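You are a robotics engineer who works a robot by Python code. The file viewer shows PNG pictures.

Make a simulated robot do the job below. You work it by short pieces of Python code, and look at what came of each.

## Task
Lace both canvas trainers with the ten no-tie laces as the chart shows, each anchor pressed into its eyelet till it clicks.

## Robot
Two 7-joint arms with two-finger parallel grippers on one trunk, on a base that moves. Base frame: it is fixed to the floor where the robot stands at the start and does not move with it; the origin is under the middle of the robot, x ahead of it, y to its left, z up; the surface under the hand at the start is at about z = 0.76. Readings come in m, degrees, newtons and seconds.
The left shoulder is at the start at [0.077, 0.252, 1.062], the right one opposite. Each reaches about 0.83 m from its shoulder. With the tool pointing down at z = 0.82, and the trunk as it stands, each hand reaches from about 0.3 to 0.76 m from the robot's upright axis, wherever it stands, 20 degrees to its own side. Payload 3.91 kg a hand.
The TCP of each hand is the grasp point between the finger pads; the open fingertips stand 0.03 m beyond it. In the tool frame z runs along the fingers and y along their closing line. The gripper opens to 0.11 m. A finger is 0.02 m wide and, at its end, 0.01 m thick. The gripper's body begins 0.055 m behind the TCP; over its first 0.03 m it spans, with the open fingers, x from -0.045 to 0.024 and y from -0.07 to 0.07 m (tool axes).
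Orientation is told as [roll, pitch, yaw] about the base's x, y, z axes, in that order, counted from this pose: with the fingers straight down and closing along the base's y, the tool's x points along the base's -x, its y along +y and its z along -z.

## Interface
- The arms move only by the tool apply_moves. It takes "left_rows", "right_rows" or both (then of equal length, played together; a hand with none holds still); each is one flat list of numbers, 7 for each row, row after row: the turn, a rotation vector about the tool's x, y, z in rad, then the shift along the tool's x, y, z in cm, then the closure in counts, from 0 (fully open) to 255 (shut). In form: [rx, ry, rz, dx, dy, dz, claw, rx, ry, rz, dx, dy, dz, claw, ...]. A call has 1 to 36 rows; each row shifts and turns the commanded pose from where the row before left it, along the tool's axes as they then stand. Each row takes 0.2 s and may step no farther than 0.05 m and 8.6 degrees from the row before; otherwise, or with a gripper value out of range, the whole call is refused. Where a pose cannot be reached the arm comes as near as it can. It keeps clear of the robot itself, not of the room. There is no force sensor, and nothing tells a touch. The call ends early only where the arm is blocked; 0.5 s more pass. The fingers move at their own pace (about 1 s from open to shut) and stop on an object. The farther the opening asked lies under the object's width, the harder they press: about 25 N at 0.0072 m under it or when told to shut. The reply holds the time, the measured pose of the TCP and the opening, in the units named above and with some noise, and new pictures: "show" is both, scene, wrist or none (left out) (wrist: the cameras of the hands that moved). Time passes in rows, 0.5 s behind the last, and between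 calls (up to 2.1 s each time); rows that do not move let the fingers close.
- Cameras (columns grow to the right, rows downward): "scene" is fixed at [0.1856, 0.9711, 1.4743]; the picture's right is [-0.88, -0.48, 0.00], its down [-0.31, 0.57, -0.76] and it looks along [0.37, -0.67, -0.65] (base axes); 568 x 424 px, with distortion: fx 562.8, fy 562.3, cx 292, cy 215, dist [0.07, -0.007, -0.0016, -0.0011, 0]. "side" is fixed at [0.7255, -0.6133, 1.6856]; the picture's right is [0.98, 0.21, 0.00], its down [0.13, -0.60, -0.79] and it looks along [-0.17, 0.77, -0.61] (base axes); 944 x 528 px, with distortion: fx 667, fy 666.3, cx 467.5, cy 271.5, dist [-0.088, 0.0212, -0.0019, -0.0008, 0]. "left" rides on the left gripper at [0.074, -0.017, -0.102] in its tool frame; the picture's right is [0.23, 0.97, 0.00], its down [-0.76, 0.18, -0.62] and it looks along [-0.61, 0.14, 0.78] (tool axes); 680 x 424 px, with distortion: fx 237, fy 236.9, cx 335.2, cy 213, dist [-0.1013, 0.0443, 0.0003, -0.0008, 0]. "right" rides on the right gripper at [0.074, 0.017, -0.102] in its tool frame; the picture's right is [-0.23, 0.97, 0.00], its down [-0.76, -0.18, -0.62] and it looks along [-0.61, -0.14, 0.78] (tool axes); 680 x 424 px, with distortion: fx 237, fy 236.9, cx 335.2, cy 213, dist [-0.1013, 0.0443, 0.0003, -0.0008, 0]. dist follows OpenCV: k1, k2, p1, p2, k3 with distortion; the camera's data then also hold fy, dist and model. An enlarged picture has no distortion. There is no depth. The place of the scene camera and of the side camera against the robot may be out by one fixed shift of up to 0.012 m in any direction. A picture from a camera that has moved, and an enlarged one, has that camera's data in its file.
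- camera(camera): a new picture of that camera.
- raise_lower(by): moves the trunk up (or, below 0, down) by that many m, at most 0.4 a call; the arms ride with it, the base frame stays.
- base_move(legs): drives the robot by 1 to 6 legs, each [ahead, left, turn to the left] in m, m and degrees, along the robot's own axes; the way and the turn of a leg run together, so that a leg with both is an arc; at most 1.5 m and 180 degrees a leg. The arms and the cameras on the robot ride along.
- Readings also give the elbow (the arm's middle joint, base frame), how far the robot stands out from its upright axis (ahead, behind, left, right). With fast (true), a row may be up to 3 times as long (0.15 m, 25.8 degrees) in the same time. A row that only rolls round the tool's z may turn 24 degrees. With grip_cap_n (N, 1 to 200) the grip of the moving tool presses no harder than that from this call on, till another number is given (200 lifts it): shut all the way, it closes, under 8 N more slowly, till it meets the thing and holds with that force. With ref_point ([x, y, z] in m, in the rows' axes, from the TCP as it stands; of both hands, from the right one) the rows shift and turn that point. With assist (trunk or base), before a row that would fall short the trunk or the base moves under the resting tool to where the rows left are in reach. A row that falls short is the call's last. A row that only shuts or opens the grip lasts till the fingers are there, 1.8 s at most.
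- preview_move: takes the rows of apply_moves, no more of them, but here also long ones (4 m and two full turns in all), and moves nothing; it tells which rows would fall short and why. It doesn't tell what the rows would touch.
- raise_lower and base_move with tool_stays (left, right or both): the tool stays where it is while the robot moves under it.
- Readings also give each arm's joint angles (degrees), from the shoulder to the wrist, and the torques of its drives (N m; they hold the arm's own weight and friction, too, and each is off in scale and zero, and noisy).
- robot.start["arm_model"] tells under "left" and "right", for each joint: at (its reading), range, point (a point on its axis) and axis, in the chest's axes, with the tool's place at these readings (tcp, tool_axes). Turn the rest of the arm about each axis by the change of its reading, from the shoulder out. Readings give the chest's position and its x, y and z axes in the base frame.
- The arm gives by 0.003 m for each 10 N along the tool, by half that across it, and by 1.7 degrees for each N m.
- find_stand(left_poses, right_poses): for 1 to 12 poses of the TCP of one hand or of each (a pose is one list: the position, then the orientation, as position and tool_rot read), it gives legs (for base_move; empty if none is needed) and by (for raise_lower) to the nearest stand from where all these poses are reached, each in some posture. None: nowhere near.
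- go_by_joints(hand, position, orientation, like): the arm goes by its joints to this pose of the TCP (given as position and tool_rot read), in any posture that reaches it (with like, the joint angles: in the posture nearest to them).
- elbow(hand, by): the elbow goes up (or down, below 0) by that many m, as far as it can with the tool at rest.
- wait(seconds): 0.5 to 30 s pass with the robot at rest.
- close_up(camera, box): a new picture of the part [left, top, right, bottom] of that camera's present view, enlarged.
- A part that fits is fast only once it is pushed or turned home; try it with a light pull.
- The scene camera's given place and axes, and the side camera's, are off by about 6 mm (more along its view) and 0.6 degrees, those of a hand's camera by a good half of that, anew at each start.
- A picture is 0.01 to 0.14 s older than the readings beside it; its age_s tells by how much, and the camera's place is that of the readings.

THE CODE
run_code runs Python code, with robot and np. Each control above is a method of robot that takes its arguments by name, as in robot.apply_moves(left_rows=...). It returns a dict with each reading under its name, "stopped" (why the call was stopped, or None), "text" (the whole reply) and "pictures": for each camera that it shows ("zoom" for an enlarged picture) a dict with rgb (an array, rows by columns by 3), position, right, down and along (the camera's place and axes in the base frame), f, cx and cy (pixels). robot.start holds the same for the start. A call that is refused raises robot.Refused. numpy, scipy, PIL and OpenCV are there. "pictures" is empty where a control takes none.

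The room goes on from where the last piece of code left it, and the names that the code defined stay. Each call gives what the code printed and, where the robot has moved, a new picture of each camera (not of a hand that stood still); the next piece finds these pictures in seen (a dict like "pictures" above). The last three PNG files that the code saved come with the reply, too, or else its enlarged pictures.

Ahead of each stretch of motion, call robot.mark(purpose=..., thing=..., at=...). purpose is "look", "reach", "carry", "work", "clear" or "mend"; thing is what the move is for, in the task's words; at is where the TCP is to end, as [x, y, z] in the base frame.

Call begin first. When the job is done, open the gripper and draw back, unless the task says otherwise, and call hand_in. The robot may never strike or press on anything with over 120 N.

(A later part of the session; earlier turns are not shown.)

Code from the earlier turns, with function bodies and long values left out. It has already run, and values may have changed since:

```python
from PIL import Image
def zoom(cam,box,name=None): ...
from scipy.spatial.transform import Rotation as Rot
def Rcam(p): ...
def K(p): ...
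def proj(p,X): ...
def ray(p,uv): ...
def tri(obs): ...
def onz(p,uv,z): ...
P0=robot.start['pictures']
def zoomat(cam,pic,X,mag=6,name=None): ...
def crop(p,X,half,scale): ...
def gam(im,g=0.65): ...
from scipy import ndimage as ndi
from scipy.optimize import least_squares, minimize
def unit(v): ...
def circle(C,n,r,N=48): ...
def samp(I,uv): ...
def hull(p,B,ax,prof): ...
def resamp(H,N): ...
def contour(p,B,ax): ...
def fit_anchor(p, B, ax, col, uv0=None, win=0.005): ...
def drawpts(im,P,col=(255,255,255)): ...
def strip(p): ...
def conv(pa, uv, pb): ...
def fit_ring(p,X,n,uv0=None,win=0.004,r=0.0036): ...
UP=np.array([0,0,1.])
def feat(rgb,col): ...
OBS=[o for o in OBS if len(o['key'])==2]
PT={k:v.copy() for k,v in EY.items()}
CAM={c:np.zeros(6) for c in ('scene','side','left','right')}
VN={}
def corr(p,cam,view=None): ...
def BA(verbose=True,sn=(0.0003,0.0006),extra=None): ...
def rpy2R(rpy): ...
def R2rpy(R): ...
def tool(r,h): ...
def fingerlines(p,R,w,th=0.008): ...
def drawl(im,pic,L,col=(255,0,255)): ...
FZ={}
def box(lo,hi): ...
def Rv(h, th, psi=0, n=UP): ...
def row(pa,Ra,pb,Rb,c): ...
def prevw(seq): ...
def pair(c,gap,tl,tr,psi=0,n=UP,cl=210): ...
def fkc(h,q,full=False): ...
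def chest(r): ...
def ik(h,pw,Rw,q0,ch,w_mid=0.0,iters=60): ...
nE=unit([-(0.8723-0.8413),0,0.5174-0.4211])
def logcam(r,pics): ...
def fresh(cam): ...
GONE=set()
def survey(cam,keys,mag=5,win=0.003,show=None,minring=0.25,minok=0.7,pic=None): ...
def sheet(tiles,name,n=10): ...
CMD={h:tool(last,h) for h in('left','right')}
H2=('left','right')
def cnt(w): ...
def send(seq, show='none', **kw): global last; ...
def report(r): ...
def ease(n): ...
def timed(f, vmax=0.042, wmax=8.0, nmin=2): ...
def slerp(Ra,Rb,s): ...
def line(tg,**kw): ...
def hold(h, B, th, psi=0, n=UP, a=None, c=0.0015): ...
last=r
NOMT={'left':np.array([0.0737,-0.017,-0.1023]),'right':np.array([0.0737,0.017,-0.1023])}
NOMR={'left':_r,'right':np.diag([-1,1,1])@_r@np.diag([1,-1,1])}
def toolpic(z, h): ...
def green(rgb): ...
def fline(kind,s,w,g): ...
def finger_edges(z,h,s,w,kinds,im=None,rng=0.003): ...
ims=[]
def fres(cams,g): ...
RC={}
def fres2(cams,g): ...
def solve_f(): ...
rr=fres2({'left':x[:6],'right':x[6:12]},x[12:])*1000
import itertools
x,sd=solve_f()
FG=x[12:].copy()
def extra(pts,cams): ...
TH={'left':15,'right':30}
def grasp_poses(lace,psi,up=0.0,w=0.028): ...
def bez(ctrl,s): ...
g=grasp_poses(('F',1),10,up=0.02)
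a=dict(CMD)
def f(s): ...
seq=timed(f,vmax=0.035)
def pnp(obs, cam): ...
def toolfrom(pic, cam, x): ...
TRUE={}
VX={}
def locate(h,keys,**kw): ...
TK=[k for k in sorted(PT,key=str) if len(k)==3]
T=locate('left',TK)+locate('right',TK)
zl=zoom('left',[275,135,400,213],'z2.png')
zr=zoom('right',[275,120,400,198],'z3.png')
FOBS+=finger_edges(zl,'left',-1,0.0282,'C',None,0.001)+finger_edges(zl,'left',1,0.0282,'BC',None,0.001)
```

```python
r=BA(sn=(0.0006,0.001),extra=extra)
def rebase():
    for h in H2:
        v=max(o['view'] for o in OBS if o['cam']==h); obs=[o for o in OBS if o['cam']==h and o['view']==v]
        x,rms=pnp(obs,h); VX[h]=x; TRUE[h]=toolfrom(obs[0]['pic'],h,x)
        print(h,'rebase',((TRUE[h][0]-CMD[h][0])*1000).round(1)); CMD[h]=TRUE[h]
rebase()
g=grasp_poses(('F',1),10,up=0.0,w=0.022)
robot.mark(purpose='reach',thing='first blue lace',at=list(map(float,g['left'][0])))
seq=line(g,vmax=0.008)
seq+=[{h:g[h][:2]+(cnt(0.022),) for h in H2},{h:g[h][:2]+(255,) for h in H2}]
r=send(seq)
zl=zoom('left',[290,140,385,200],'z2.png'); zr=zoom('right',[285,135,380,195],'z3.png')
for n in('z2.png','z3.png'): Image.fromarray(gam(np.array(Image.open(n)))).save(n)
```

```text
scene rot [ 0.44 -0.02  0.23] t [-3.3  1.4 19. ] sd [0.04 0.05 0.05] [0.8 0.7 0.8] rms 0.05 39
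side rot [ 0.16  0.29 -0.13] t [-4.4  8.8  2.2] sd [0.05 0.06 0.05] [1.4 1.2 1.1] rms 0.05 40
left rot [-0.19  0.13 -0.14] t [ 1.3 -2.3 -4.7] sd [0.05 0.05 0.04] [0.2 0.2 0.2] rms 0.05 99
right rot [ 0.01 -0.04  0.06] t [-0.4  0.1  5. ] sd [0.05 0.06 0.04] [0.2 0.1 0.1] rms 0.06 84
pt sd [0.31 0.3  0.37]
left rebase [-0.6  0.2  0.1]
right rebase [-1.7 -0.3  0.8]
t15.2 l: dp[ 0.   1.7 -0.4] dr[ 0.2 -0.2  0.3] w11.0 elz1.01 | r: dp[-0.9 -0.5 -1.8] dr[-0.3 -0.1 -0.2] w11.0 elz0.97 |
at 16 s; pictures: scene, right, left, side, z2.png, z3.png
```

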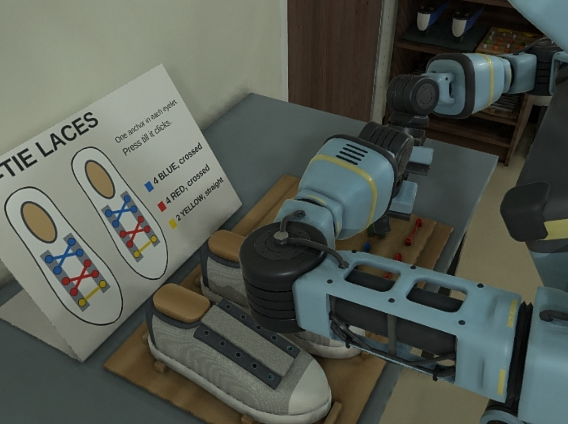

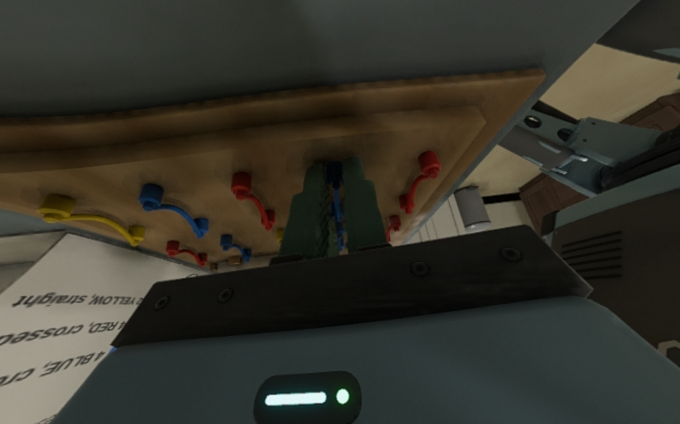

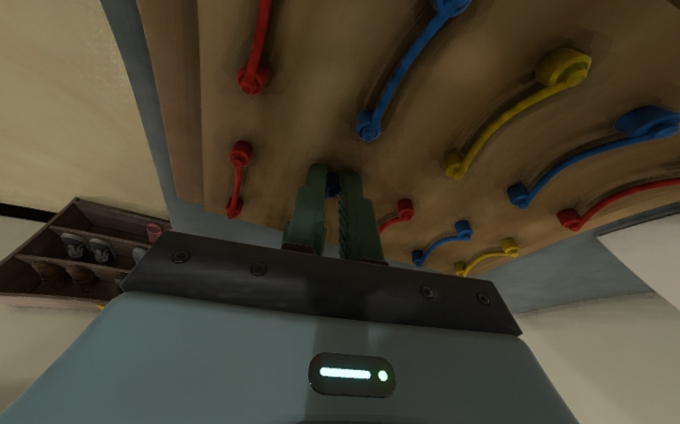

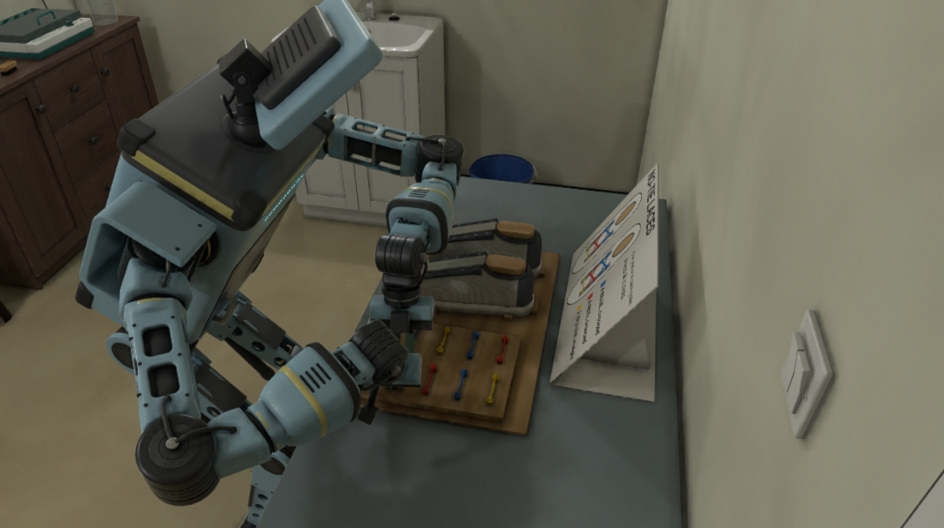

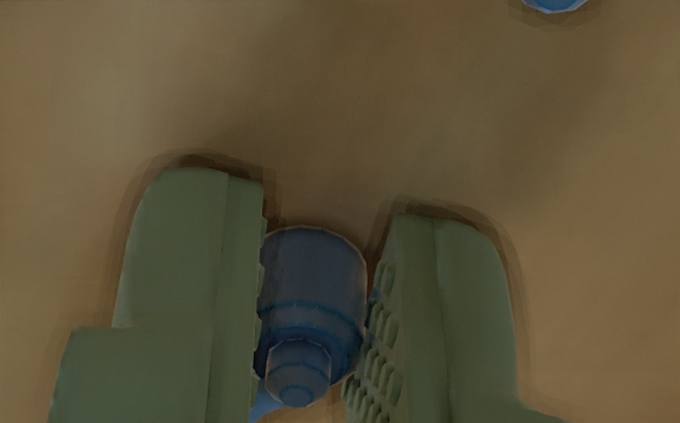

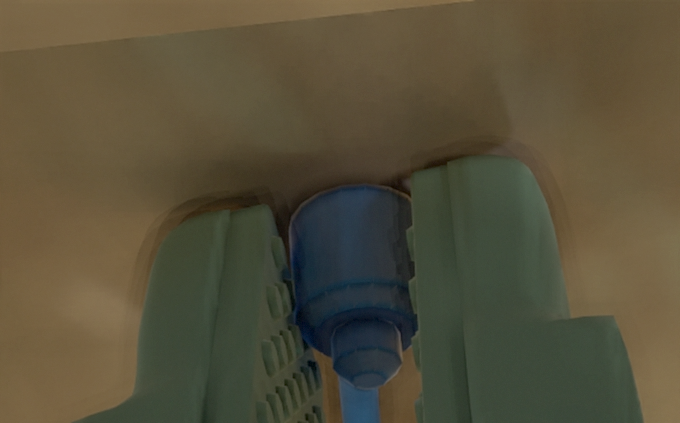

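```python
GONE|={('F',1,'L'),('F',1,'R')}
T=locate('left',TK)+locate('right',TK)
INH={}
def set_inhand(lace):
    for h in H2:
        p,R=TRUE[h]; INH[h]=(R.T@(PT[lace+(h[0].upper(),)]-p),R.T@UP); print(h,'anchor in tool',INH[h][0]*1000,INH[h][1])
set_inhand(('F',1))
def handzoom(h,mag=7,dz=0.004):
    q=toolpic(P0[h],h); B,ax=INH[h]
    return zoomat(h,q,B+ax*dz,mag)
def show_inhand(h,z,g=0.55):
    q=toolpic(z,h); B,ax=INH[h]; im=gam(z['rgb'],g).copy(); drawpts(im,contour(q,B,ax)[0],(255,255,0)); drawl(im,q,[[B-ax*0.012,B+ax*0.02]])
    return im[:423]
ims=[show_inhand(h,handzoom(h)) for h in H2]
g={h:(CMD[h][0]+UP*0.022,CMD[h][1],255) for h in H2}
robot.mark(purpose='carry',thing='first blue lace',at=list(map(float,hold('left',PT[('AL',4)],15,-17,nE)[0])))
r=send(line(g,vmax=0.006))
Z={h:handzoom(h,6,0) for h in H2}
ims2=[show_inhand(h,Z[h]) for h in H2]
Image.fromarray(np.vstack([np.hstack(ims),np.hstack(ims2)])).save('z1.png')
```

```text
left view 7 good 13 of 15
  left: rms 0.05 view [-0.02  0.06 -0.02] [ 0.3 -0.2 -0.6] true-cmd [-0.1  1.4 -1.2] [ 0.13 -0.12  0.3 ] true-read [-0.1 -0.3 -0.7]
right view 8 good 13 of 18
  right: rms 0.08 view [0.04 0.01 0.03] [-0.1  1.8 -1.1] true-cmd [ 0.5 -0.3 -0.8] [-0.38 -0.07 -0.32] true-read [1.4 0.2 1.1]
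left anchor in tool [ 0.4114 -0.2285 32.8859] [-0.2571  0.0025 -0.9664]
right anchor in tool [ 5.0557  0.5309 33.5883] [-0.4942 -0.0001 -0.8693]
t16.8 l: dp[ 0.3 -0.4 -1.1] dr[ 0.2 -0.3  0.3] w11.0 elz1.02 | r: dp[1.4 0.2 0.1] dr[-0.3 -0.1 -0.1] w11.0 elz0.97 |
at 17 s; pictures: scene, right, left, side, z1.png
```

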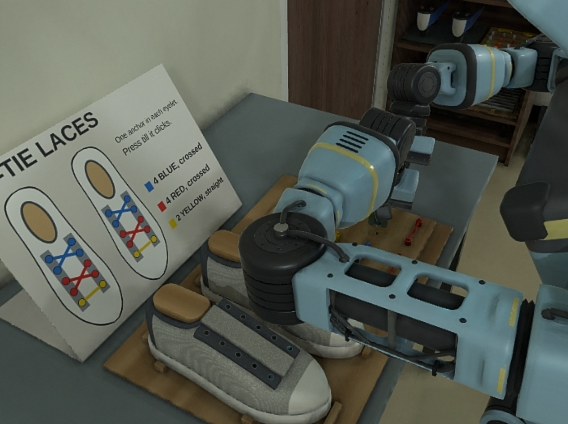

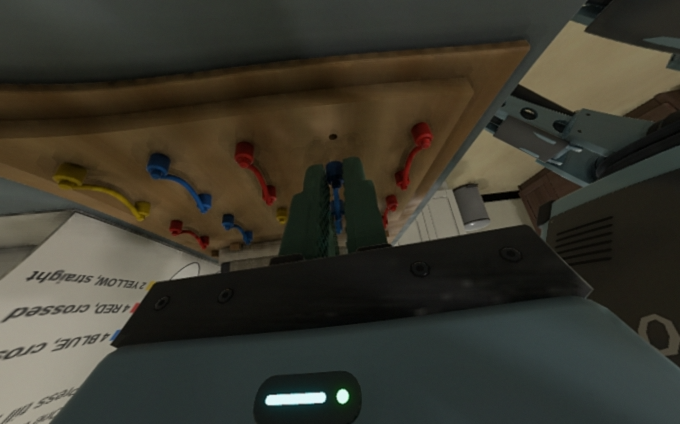

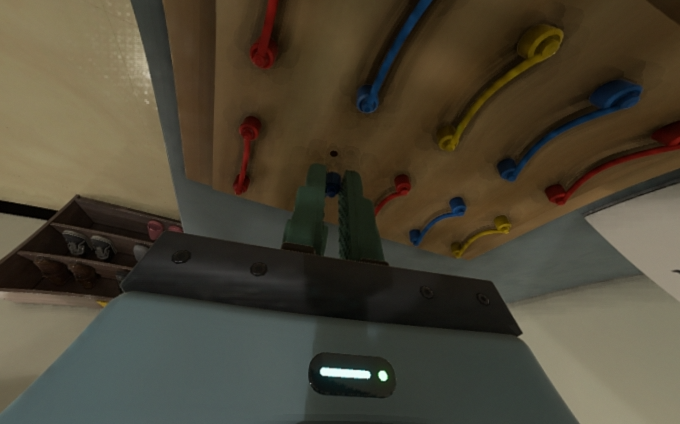

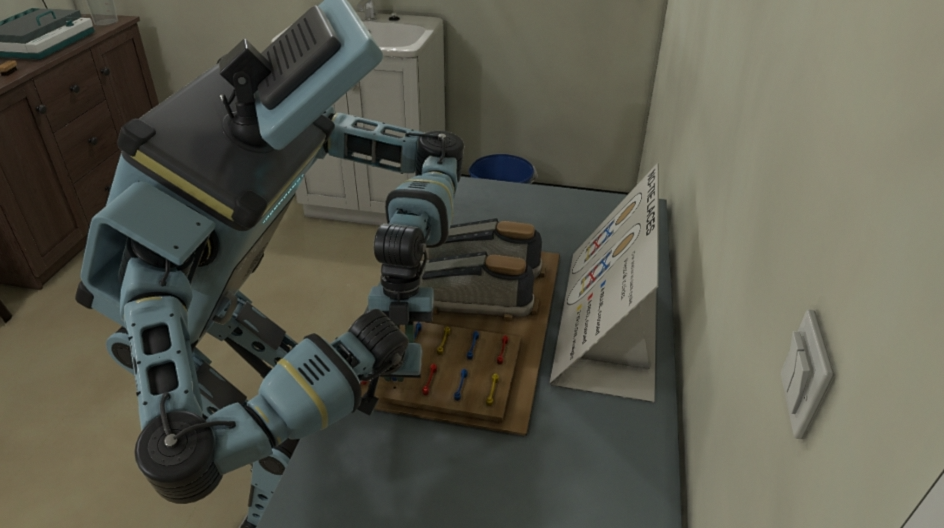

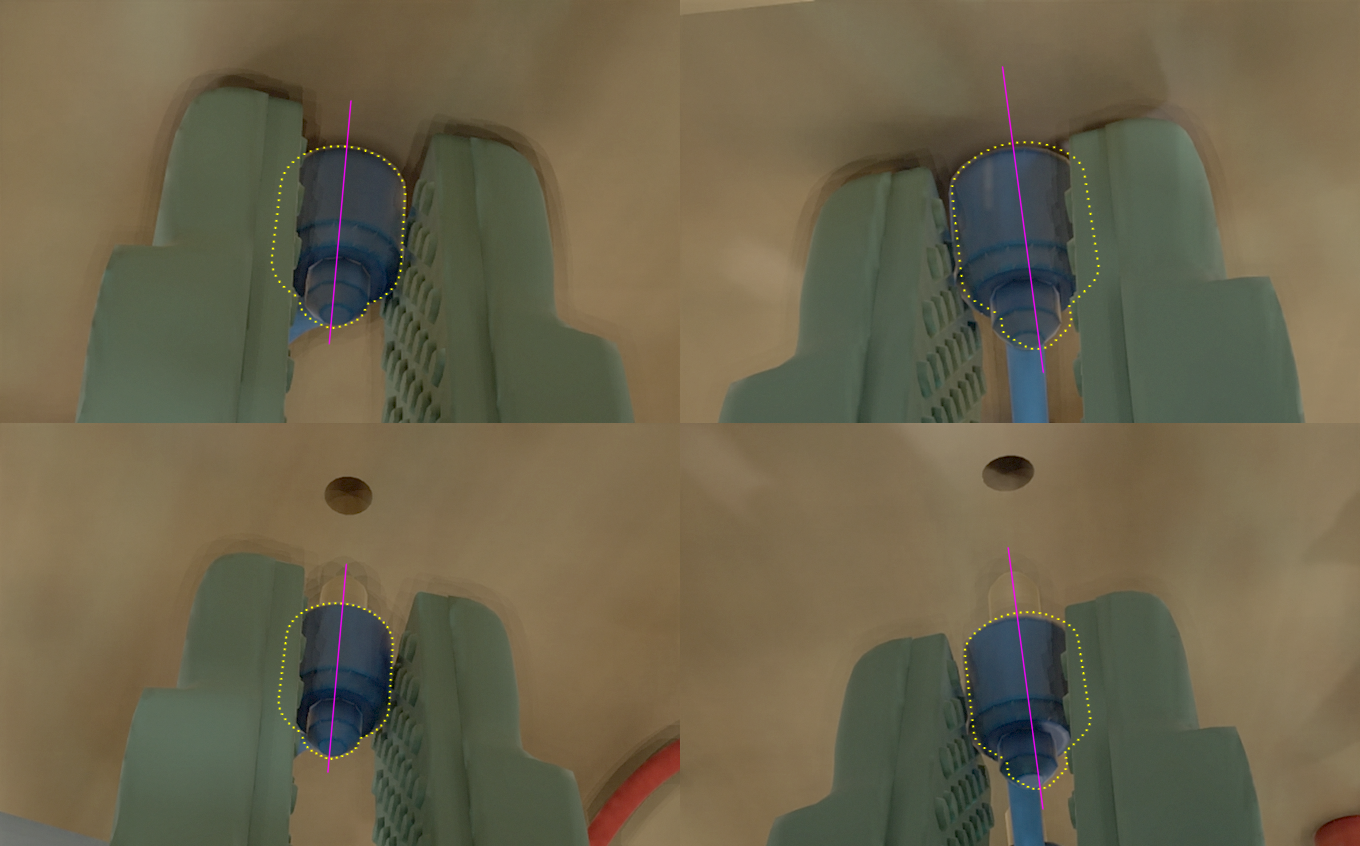

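```python
def minrot(a,b):
    v=np.cross(a,b); s=np.linalg.norm(v)
    return np.eye(3) if s<1e-9 else Rot.from_rotvec(v/s*np.arctan2(s,a@b)).as_matrix()
def place_pose(h,ey,psi,up):
    R=Rv(h,TH[h],psi,nE); B,ax=INH[h]; R=minrot(R@ax,nE)@R
    return PT[ey]+nE*up-R@B,R
def boxpts(lo,hi,n=5): return np.stack(np.meshgrid(*[np.linspace(a,b,n) for a,b in zip(lo,hi)]),-1).reshape(-1,3)
def cyl(c,r,z0,z1): return np.array([[c[0]+r*np.cos(t),c[1]+r*np.sin(t),z] for t in np.linspace(0,2*np.pi,16,endpoint=False) for z in np.linspace(z0,z1,6)])
def handpts(h):
    y=-0.017 if h=='left' else 0.017
    return {'finger':np.vstack([boxpts((-.01,-.016,0.01),(.01,.016,0.03)),boxpts((-.011,-.024,-0.055),(.011,.024,0.01))]),
     'body':np.vstack([boxpts((-.024,-.06,-.11),(.024,.06,-.055),7),boxpts((-.045,-.028,-.115),(-.024,.028,-.06),7),cyl((0,0),0.04,-0.16,-0.11),cyl((0,0),0.055,-0.235,-0.15)]),
     'cam':boxpts((.064,y-.022,-.128),(.098,y+.022,-.095))}
HP={h:handpts(h) for h in H2}
def ground(X):
    g=np.full(len(X),0.765); tray=(X[:,0]>0.33)&(X[:,0]<0.64)&(X[:,1]>0.12)&(X[:,1]<0.37); g[tray]=0.7805
    shoe=(X[:,0]>0.33)&(X[:,0]<0.635)&(X[:,1]>0.395)&(X[:,1]<0.64); g[shoe]=np.minimum(0.884,0.8405+0.322*(X[shoe,0]-0.4205))
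    c=(X[:,0]>0.695)&(X[:,1]>0.24); g[c]=0.763+(X[c,0]-0.695)*1.71
    return g
from scipy.spatial import cKDTree
def clearance(seq,verbose=True):
    out=[]
    for s in seq:
        W={h:{k:s[h][0]+v@s[h][1].T for k,v in HP[h].items()} for h in H2}
        d=cKDTree(np.vstack(list(W['left'].values()))).query(np.vstack(list(W['right'].values())))[0].min()
        out.append([d]+[(W[h][k][:,2]-ground(W[h][k])).min() for k in('finger','cam') for h in H2])
    out=np.array(out)*1000
    if verbose: print('hands',out[:,0].min().round(),'cams',out[:,3:].min(0).round(),'fingers',out[:,1:3].min(1).round())
    return out
def pairpath(g,ctrl,squeeze=0.003,rot=(0.1,0.9),cl=None):
    # both hands from CMD to g as one body; ctrl(c0,c1) gives the Bezier points of the midpoint between the finger tips
    a=dict(CMD); tip=lambda P:P[0]+P[1]@[0,0,0.033]
    c0=(tip(a['left'])+tip(a['right']))/2; c1=(tip(g['left'])+tip(g['right']))/2
    D=Rot.from_matrix([g[h][1]@a[h][1].T for h in H2]).mean(); C=ctrl(c0,c1)
    def f(s):
        u=np.clip((s-rot[0])/(rot[1]-rot[0]),0,1); u=3*u*u-2*u**3
        Du=Rot.from_rotvec(D.as_rotvec()*u).as_matrix(); c=bez(C,s); out={}
        for h in H2:
            o=(tip(a[h])-c0)*(1-u)+D.inv().apply(tip(g[h])-c1)*u; o=o*(1-squeeze/2*np.sin(np.pi*s)/np.linalg.norm(o))
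            R=Du@slerp(a[h][1],D.inv().as_matrix()@g[h][1],u)
            out[h]=(c+Du@o-R@[0,0,0.033],R,g[h][2] if cl is None else cl(s))
        return out
    return f
EYS={'left':('AL',4),'right':('AR',3)}; PSI=-17
g={h:place_pose(h,EYS[h],PSI,0.018)+(255,) for h in H2}
f=pairpath(g,lambda c0,c1:[c0,c0+[0,0.01,0.12],c1+nE*0.07+[0,-0.04,0],c1])
seq=timed(f,vmax=0.035,wmax=6); print(len(seq)); clearance(seq); print(send(seq,preview=True)['text'])
print([round(np.linalg.norm((s['left'][0]+s['left'][1]@INH['left'][0])-(s['right'][0]+s['right'][1]@INH['right'][0]))*1000,1) for s in seq])
Image.fromarray(gam(Z['right']['rgb'],0.5)[100:260,240:420]).resize((900,800),Image.BICUBIC).save('z1.png')
```

```text
13
hands 31.0 cams [122. 116.] fingers [ 36.  54.  75.  95. 112. 124. 131. 102.  61.  54.  43.  30.  19.]
every row is in reach
[np.float64(54.8), np.float64(54.3), np.float64(53.7), np.float64(53.1), np.float64(52.7), np.float64(52.6), np.float64(52.6), np.float64(53.0), np.float64(53.5), np.float64(54.1), np.float64(54.9), np.float64(55.5), np.float64(56.0)]
at 17 s; pictures: scene, side, z1.png
```

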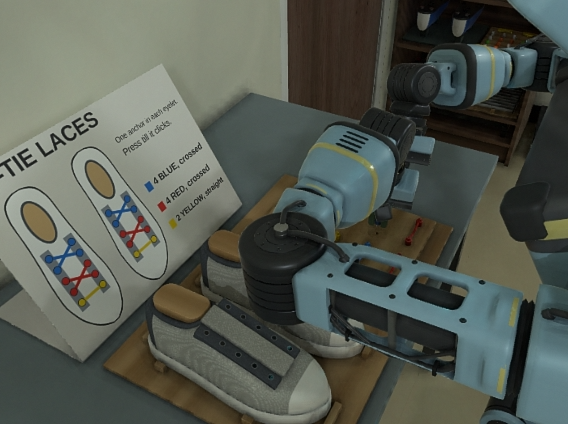

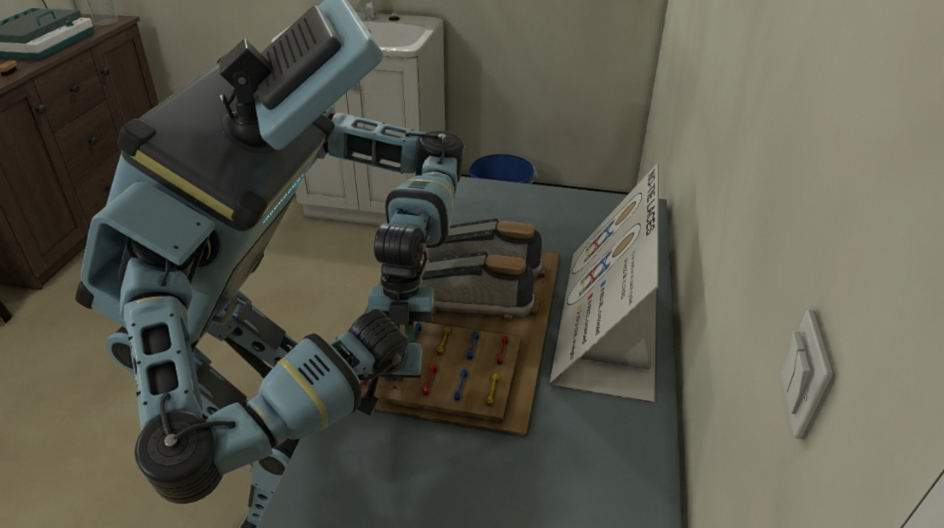

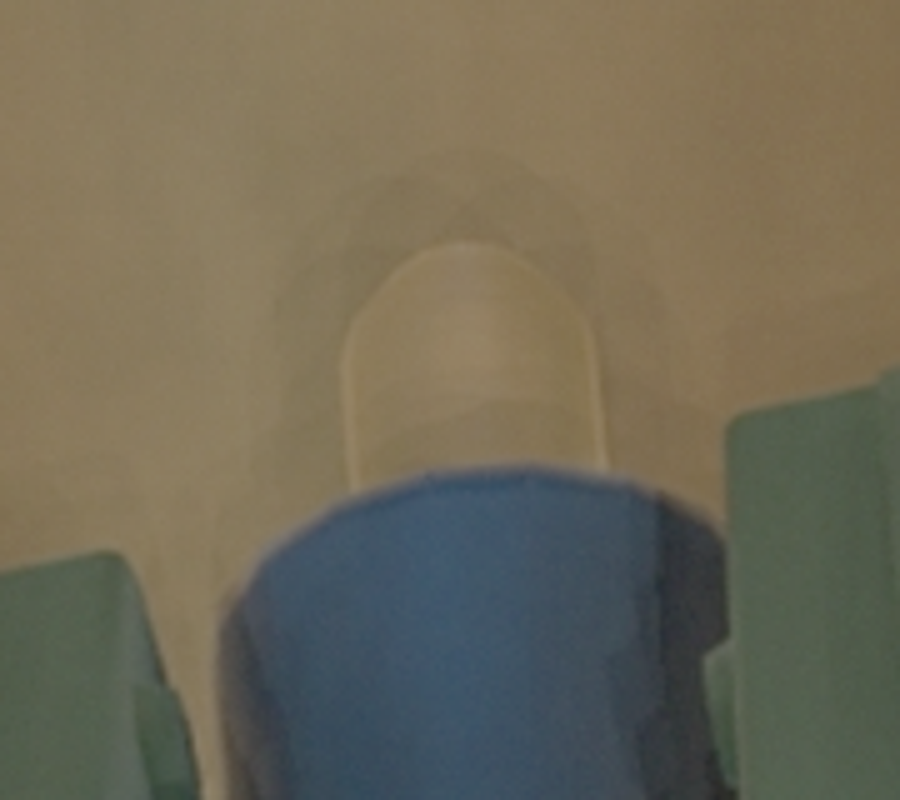

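```python
robot.mark(purpose='carry',thing='first blue lace',at=list(map(float,place_pose('left',EYS['left'],PSI,0)[0])))
r=send(seq)
EK=[k for k in sorted(PT,key=str) if len(k)==2]
T=locate('left',EK,win=0.004)+locate('right',EK,win=0.004)
sheet(T,'z2.png')
def view_target(h,ey,mag=5,mid=0.5):
    p,R=TRUE[h]; B,ax=INH[h]; E=R.T@(PT[ey]-p); q=toolpic(P0[h],h)
    z=zoomat(h,q,B*(1-mid)+E*mid,mag); im=show_inhand(h,z); qz=toolpic(z,h)
    drawpts(im,proj(qz,circle(E,R.T@nE,0.0046,16)),(0,255,255)); return im,z
def offs(EYS):
    for h in H2:
        p,R=TRUE[h]; B,ax=INH[h]; d=p+R@B-PT[EYS[h]]; ex=np.cross([0,1,0],nE)
        print(f'  {h}: head vs eyelet  along {d@ex*1000:.1f} across {d[1]*1000:.1f} up {d@nE*1000:.1f}  tilt {np.degrees(np.arccos(min(1,(R@ax)@nE))):.1f}')
offs(EYS)
Image.fromarray(np.hstack([view_target(h,EYS[h])[0] for h in H2])).save('z1.png')
```

```text
t20.0 l: dp[-0.3 -2.9  1.7] dr[ 0.4 -0.4 -0.1] w11.0 elz1.06 | r: dp[ 2.4 -1.9 -1.8] dr[ 0.1 -0.3 -0.1] w11.0 elz0.99 | 
left view 9 good 14 of 15
  left: rms 0.04 view [-0.05 -0.02  0.01] [-0.1 -0.4  0.7] true-cmd [-0.3 -2.4  2.1] [ 0.34 -0.34  0.06] true-read [0.  0.5 0.5]
right view 10 good 13 of 20
  right: rms 0.08 view [ 0.03  0.03 -0.03] [-0.4 -0.3  0.2] true-cmd [ 2.  -1.4 -2. ] [ 0.03 -0.25 -0.14] true-read [-0.4  0.5 -0.2]
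  left: head vs eyelet  along 0.6 across -2.2 up 20.1  tilt 0.5
  right: head vs eyelet  along 1.5 across -1.4 up 15.5  tilt 0.3
at 20 s; pictures: scene, right, left, side, z2.png, z1.png
```

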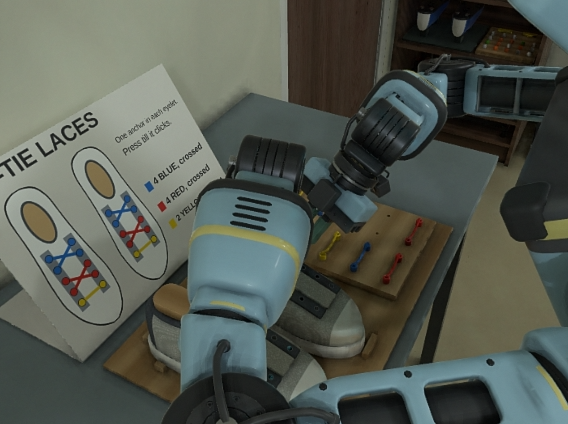

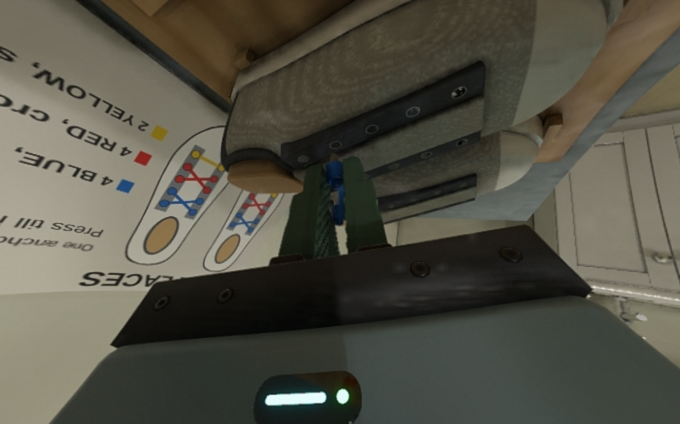

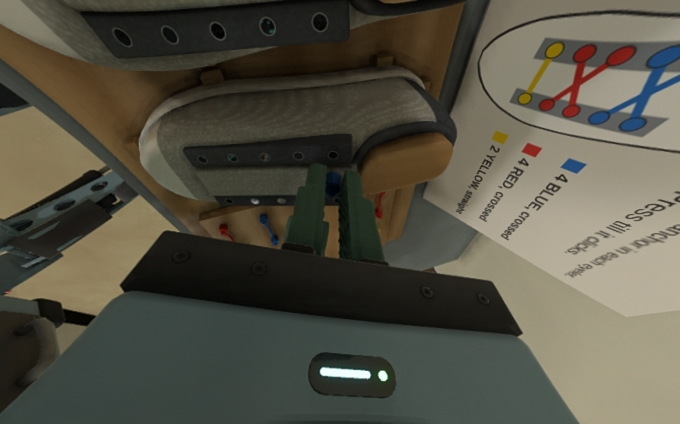

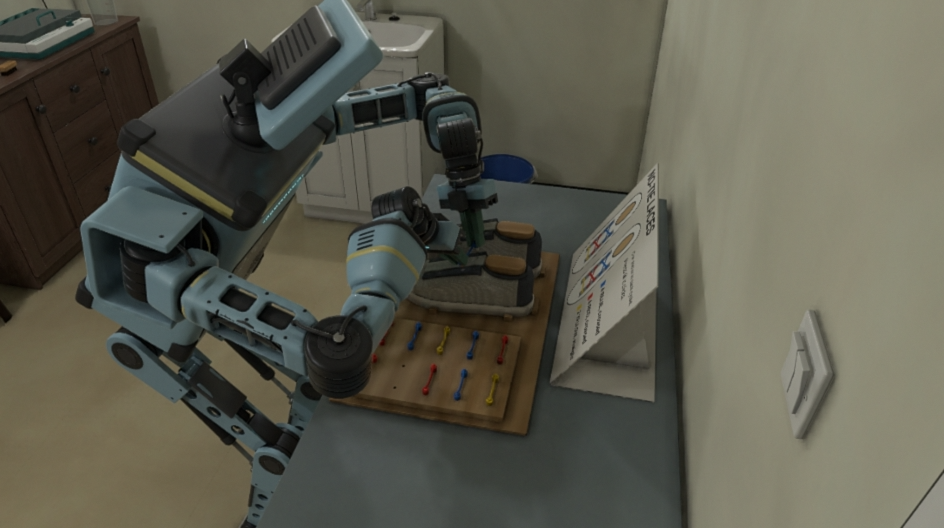

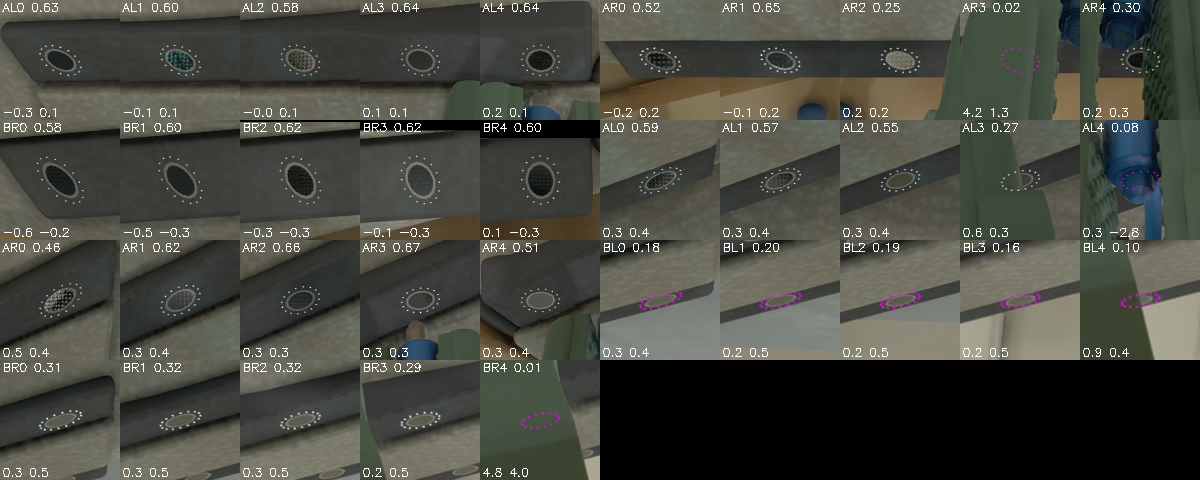

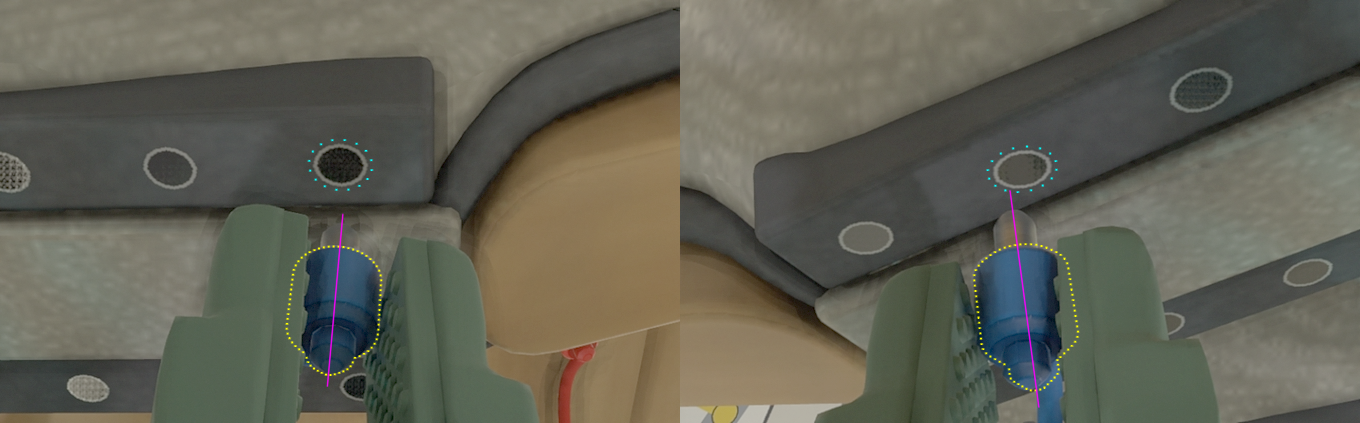

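```python
OBS[:]=[o for o in OBS if not(len(o['key'])==2 and o['view'] in(9,10) and o['s']<0.4)]
r=BA(sn=(0.0006,0.001),extra=extra)
EKn=[k for k in EK]
T=locate('left',EK,win=0.003,minring=0.4)+locate('right',[k for k in EK if k[0][0]=='A'],win=0.003,minring=0.4)
offs(EYS); print(last['text'])
Image.fromarray(np.hstack([view_target(h,EYS[h])[0] for h in H2])).save('z1.png')
```

```text
scene rot [ 0.42 -0.04  0.24] t [-3.   1.1 18.8] sd [0.04 0.04 0.05] [0.7 0.6 0.7] rms 0.05 39
side rot [ 0.19  0.29 -0.14] t [-4.5  9.7  1.9] sd [0.05 0.06 0.04] [1.3 1.1 1. ] rms 0.05 40
left rot [-0.19  0.15 -0.13] t [ 1.2 -2.3 -4.7] sd [0.04 0.05 0.04] [0.2 0.1 0.2] rms 0.05 124
right rot [ 0.01 -0.02  0.06] t [-0.4  0.1  5. ] sd [0.05 0.05 0.04] [0.1 0.1 0.1] rms 0.06 105
pt sd [0.25 0.25 0.29]
left view 11 good 12 of 15
  left: rms 0.02 view [-0.01 -0.03  0.  ] [-0.2 -0.4  0.6] true-cmd [-0.4 -2.2  2.2] [ 0.37 -0.34  0.06] true-read [-0.   0.6  0.5]
right view 12 good 8 of 10
  right: rms 0.02 view [-0.    0.01 -0.01] [-0.2 -0.5  0.3] true-cmd [ 2.  -1.2 -2.2] [ 0.07 -0.25 -0.15] true-read [-0.5  0.6 -0.3]
  left: head vs eyelet  along 0.6 across -2.1 up 20.2  tilt 0.5
  right: head vs eyelet  along 1.5 across -1.3 up 15.4  tilt 0.3
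time_s: 20.0
left_position: [0.5035, 0.4811, 0.9215]
left_tool_rot: [17.6, -8.6, -110.8]
left_width: 0.011
left_joint angles: [121.3, 45.7, -81.7, 116.4, 84.5, -79.4, -38.2]
left_joint torques: [15.26, 0.95, 6.65, 0.53, -0.17, 0.62, 0.04]
left_elbow: [0.3304, 0.8036, 1.0582]
right_position: [0.4769, 0.4127, 0.9083]
right_tool_rot: [-20.9, -33.4, 83.9]
right_width: 0.011
right_joint angles: [107.9, 15.5, -76.6, 113.5, 53.2, -76.6, 17.5]
right_joint torques: [11.86, -0.47, 9.06, 1.93, -0.33, 0.48, 0.07]
right_elbow: [0.3952, 0.0256, 0.9853]
left joints allow a turn about the tool's z of: [130.0, -210.0]
right joints allow a turn about the tool's z of: [200.0, -250.0]
trunk travel left (down, up): [-0.325, 0.189]
robot x, y, heading: [0.0037, 0.3369, 0.0]
stands out: [0.55, 0.312, 0.537, 0.376]
chest position: [0.0601, 0.3363, 1.0736]
chest axes: [[0.8457, -0.0004, -0.5337], [0.0005, 1.0, 0.0001], [0.5337, -0.0003, 0.8457]]
at 20 s; pictures: z1.png
```

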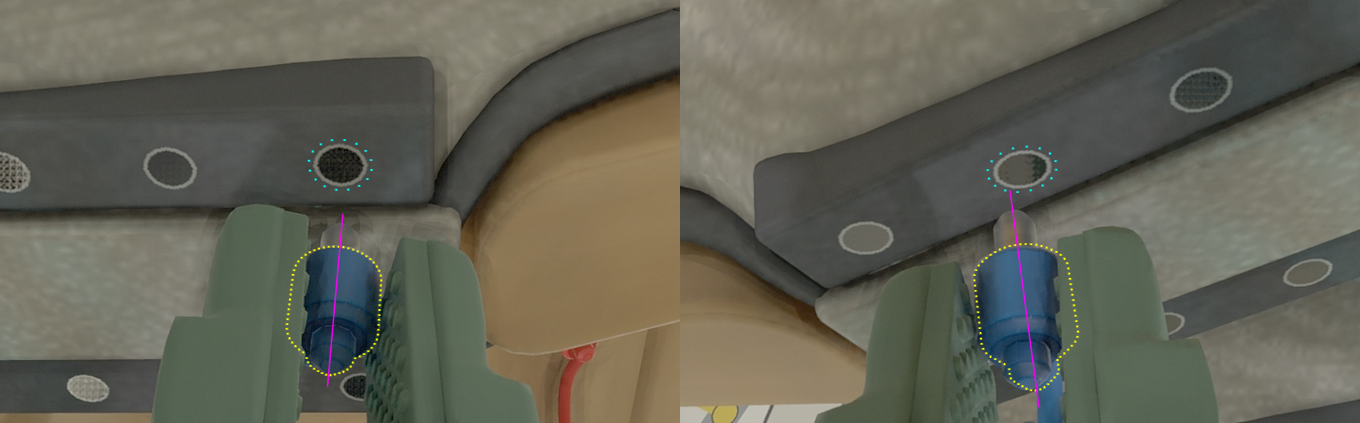

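```python
for h,d in(('left',(0.27,-0.26,0.15)),('right',(-0.15,-0.16,-0.17))):
    CMD[h]=(CMD[h][0],Rot.from_rotvec(np.radians(d)).as_matrix()@CMD[h][1])
def rebase():
    # shift the book-kept command so that the held point (finger tips) is where it was measured
    for h in H2:
        t=np.array([0,0,0.033]); CMD[h]=(TRUE[h][0]+TRUE[h][1]@t-CMD[h][1]@t,CMD[h][1])
rebase()
def at_shoe(up,cl=255): return {h:place_pose(h,EYS[h],PSI,up if np.isscalar(up) else up[h])+(cl,) for h in H2}
r=send(line(at_shoe(0.0095),vmax=0.005,nmin=3))
def loc_shoe(**kw):
    sh=EYS['left'][0][0]
    KL=[k for k in EK if k[0][0]==sh or (sh=='A' and k[0]=='BR')]; KR=[k for k in EK if k[0][0]==sh or (sh=='B' and k[0]=='AL')]
    T=locate('left',KL,win=0.003,minring=0.42)+locate('right',KR,win=0.003,minring=0.42); offs(EYS); return T
T=loc_shoe()
Image.fromarray(np.hstack([view_target(h,EYS[h],7)[0] for h in H2])).save('z1.png')
```

```text
t21.0 l: dp[-0.5 -0.3 -1. ] dr[ 0.   0.1 -0.1] w11.0 elz1.05 | r: dp[0.9 0.1 0.4] dr[ 0.  -0.2 -0.1] w11.0 elz0.98 | 
left view 13 good 10 of 15
  left: rms 0.02 view [ 0.01  0.01 -0.  ] [ 0.5  0.  -0.1] true-cmd [ 0.5  0.5 -1.2] [0.02 0.08 0.06] true-read [ 0.9  0.8 -0.2]
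right view 14 good 8 of 10
  right: rms 0.03 view [ 0.02 -0.02  0.06] [ 0.2 -0.3 -0.3] true-cmd [ 0.1  0.7 -0.5] [ 0.06 -0.19 -0.09] true-read [-0.8  0.7 -0.9]
  left: head vs eyelet  along 0.0 across 0.6 up 8.2  tilt 0.1
  right: head vs eyelet  along 0.1 across 0.8 up 9.0  tilt 0.2
at 21 s; pictures: scene, right, left, side, z1.png
```

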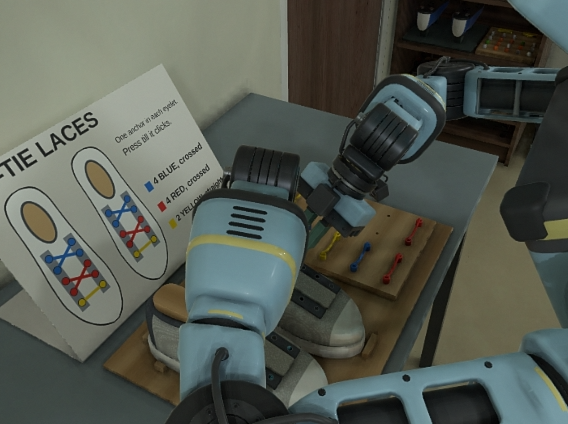

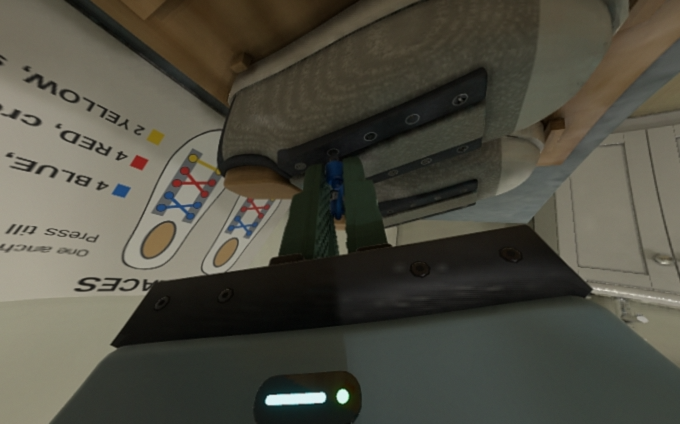

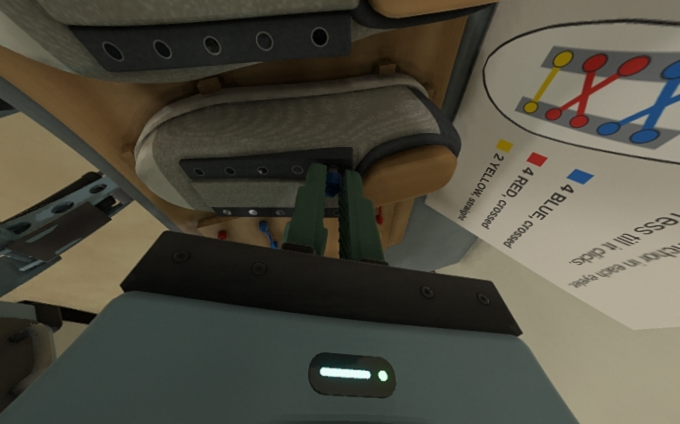

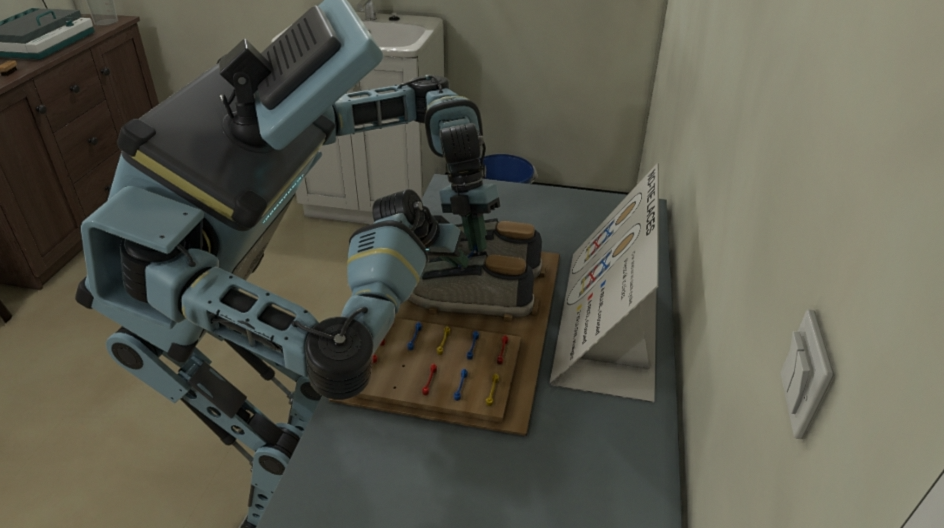

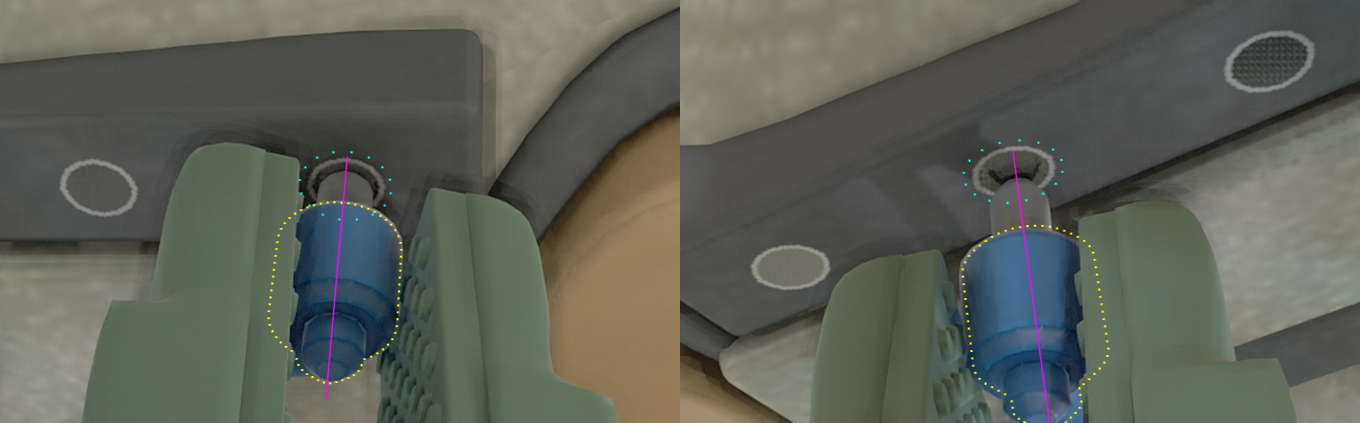

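```python
rebase()
tq0={h:np.array(last[h+'_joint torques']) for h in H2}
robot.mark(purpose='work',thing='anchors of the first blue lace',at=list(map(float,at_shoe(0)['left'][0])))
seq=[at_shoe(u) for u in (0.007,0.0045,0.002,0,-0.0015,-0.003)]
r=send(seq)
def force(h,tq0):
    q=last[h+'_joint angles']; p,R,pts,axs=fkc(h,q); cR=chest(last)[1]; p=p+R@[0,0,0.033]
    J=np.cross(axs,p-pts); d=np.array(last[h+'_joint torques'])-tq0[h]
    W=1/np.array([1,1,1,0.7,0.3,0.3,0.3]); F=cR@np.linalg.lstsq(J*W[:,None],d*W,rcond=None)[0]
    return np.array([F@np.cross([0,1,0],nE),F[1],F@nE]).round(1)
print('force',[force(h,tq0) for h in H2])
T=loc_shoe()
Image.fromarray(np.hstack([view_target(h,EYS[h],7)[0] for h in H2])).save('z1.png')
```

```text
t22.4 l: dp[-1.3  0.7  4.6] dr[-0.  -0.1 -0. ] w11.0 elz1.06 | r: dp[-3.1 -0.5  5.3] dr[ 0.4 -0.4 -0. ] w10.9 elz0.98 | 
force [array([ 0.6,  0.1, -6.2]), array([ 1.3,  0.4, -7.6])]
left view 15 good 10 of 15
  left: rms 0.02 view [-0.04 -0.02 -0.  ] [-0.3  0.3  0.4] true-cmd [-1.   0.6  3.2] [-0.04 -0.06 -0.1 ] true-read [ 0.3 -0.2 -1.4]
right view 16 good 6 of 10
  right: rms 0.02 view [-0.01  0.04  0.01] [ 1.3  0.6 -1. ] true-cmd [-2.1  0.2  5.3] [ 0.38 -0.24  0.04] true-read [1.  0.7 0.1]
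  left: head vs eyelet  along 0.0 across 0.5 up 0.4  tilt 0.1
  right: head vs eyelet  along -0.2 across 0.4 up 2.8  tilt 0.4
at 22 s; pictures: scene, right, left, side, z1.png
```

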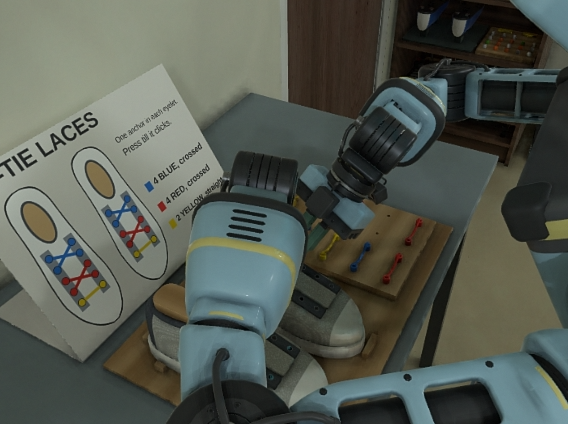

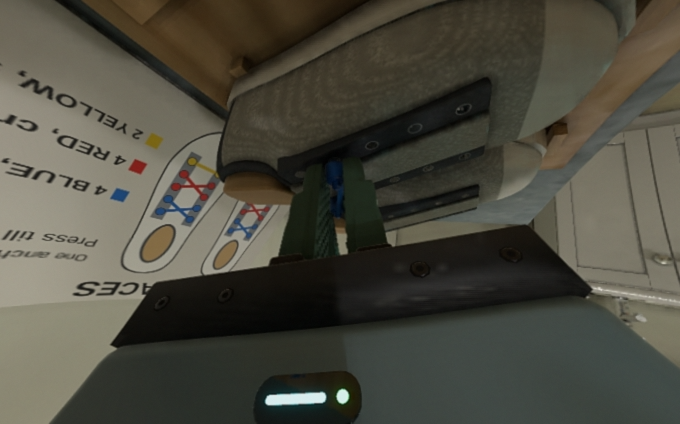

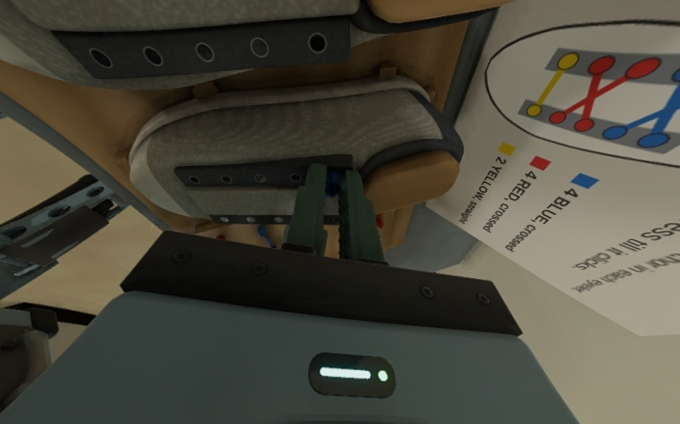

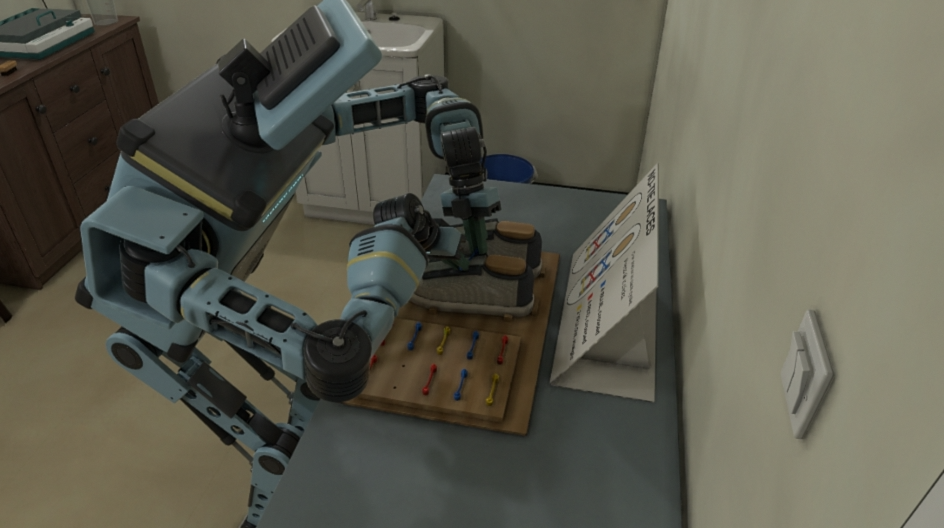

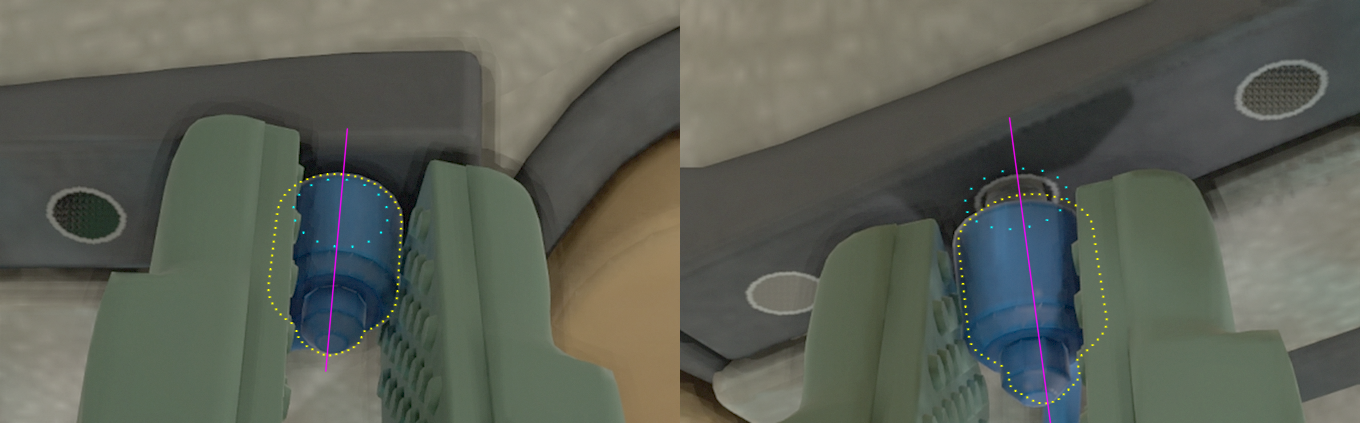

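```python
seq=[at_shoe({'left':a,'right':b}) for a,b in((-0.004,-0.005),(-0.005,-0.007))]
r=send(seq)
print('force',[force(h,tq0) for h in H2])
T=loc_shoe()
Image.fromarray(np.hstack([view_target(h,EYS[h],7)[0] for h in H2])).save('z1.png')
```

```text
t23.0 l: dp[-2.4  0.7  4.1] dr[-0.1 -0.2 -0.2] w11.0 elz1.06 | r: dp[-2.2 -1.   6.7] dr[ 0.5 -0.3  0.2] w10.9 elz0.98 | 
force [array([-0.2,  2.1, -6.7]), array([ 1.1,  0.3, -9.3])]
left view 17 good 11 of 15
  left: rms 0.02 view [ 0.01 -0.06 -0.01] [-0.9  0.2 -0.2] true-cmd [-1.4  0.7  4.2] [-0.22 -0.16 -0.18] true-read [ 1.  -0.   0.1]
right view 18 good 6 of 10
  right: rms 0.03 view [-0.03  0.01 -0.02] [-0.6  1.6 -0.9] true-cmd [-2.3  0.2  5.4] [ 0.55 -0.26  0.05] true-read [-0.   1.2 -1.3]
  left: head vs eyelet  along 0.0 across 0.6 up -0.5  tilt 0.3
  right: head vs eyelet  along -0.4 across 0.5 up -1.0  tilt 0.6
at 23 s; pictures: scene, right, side, z1.png
```

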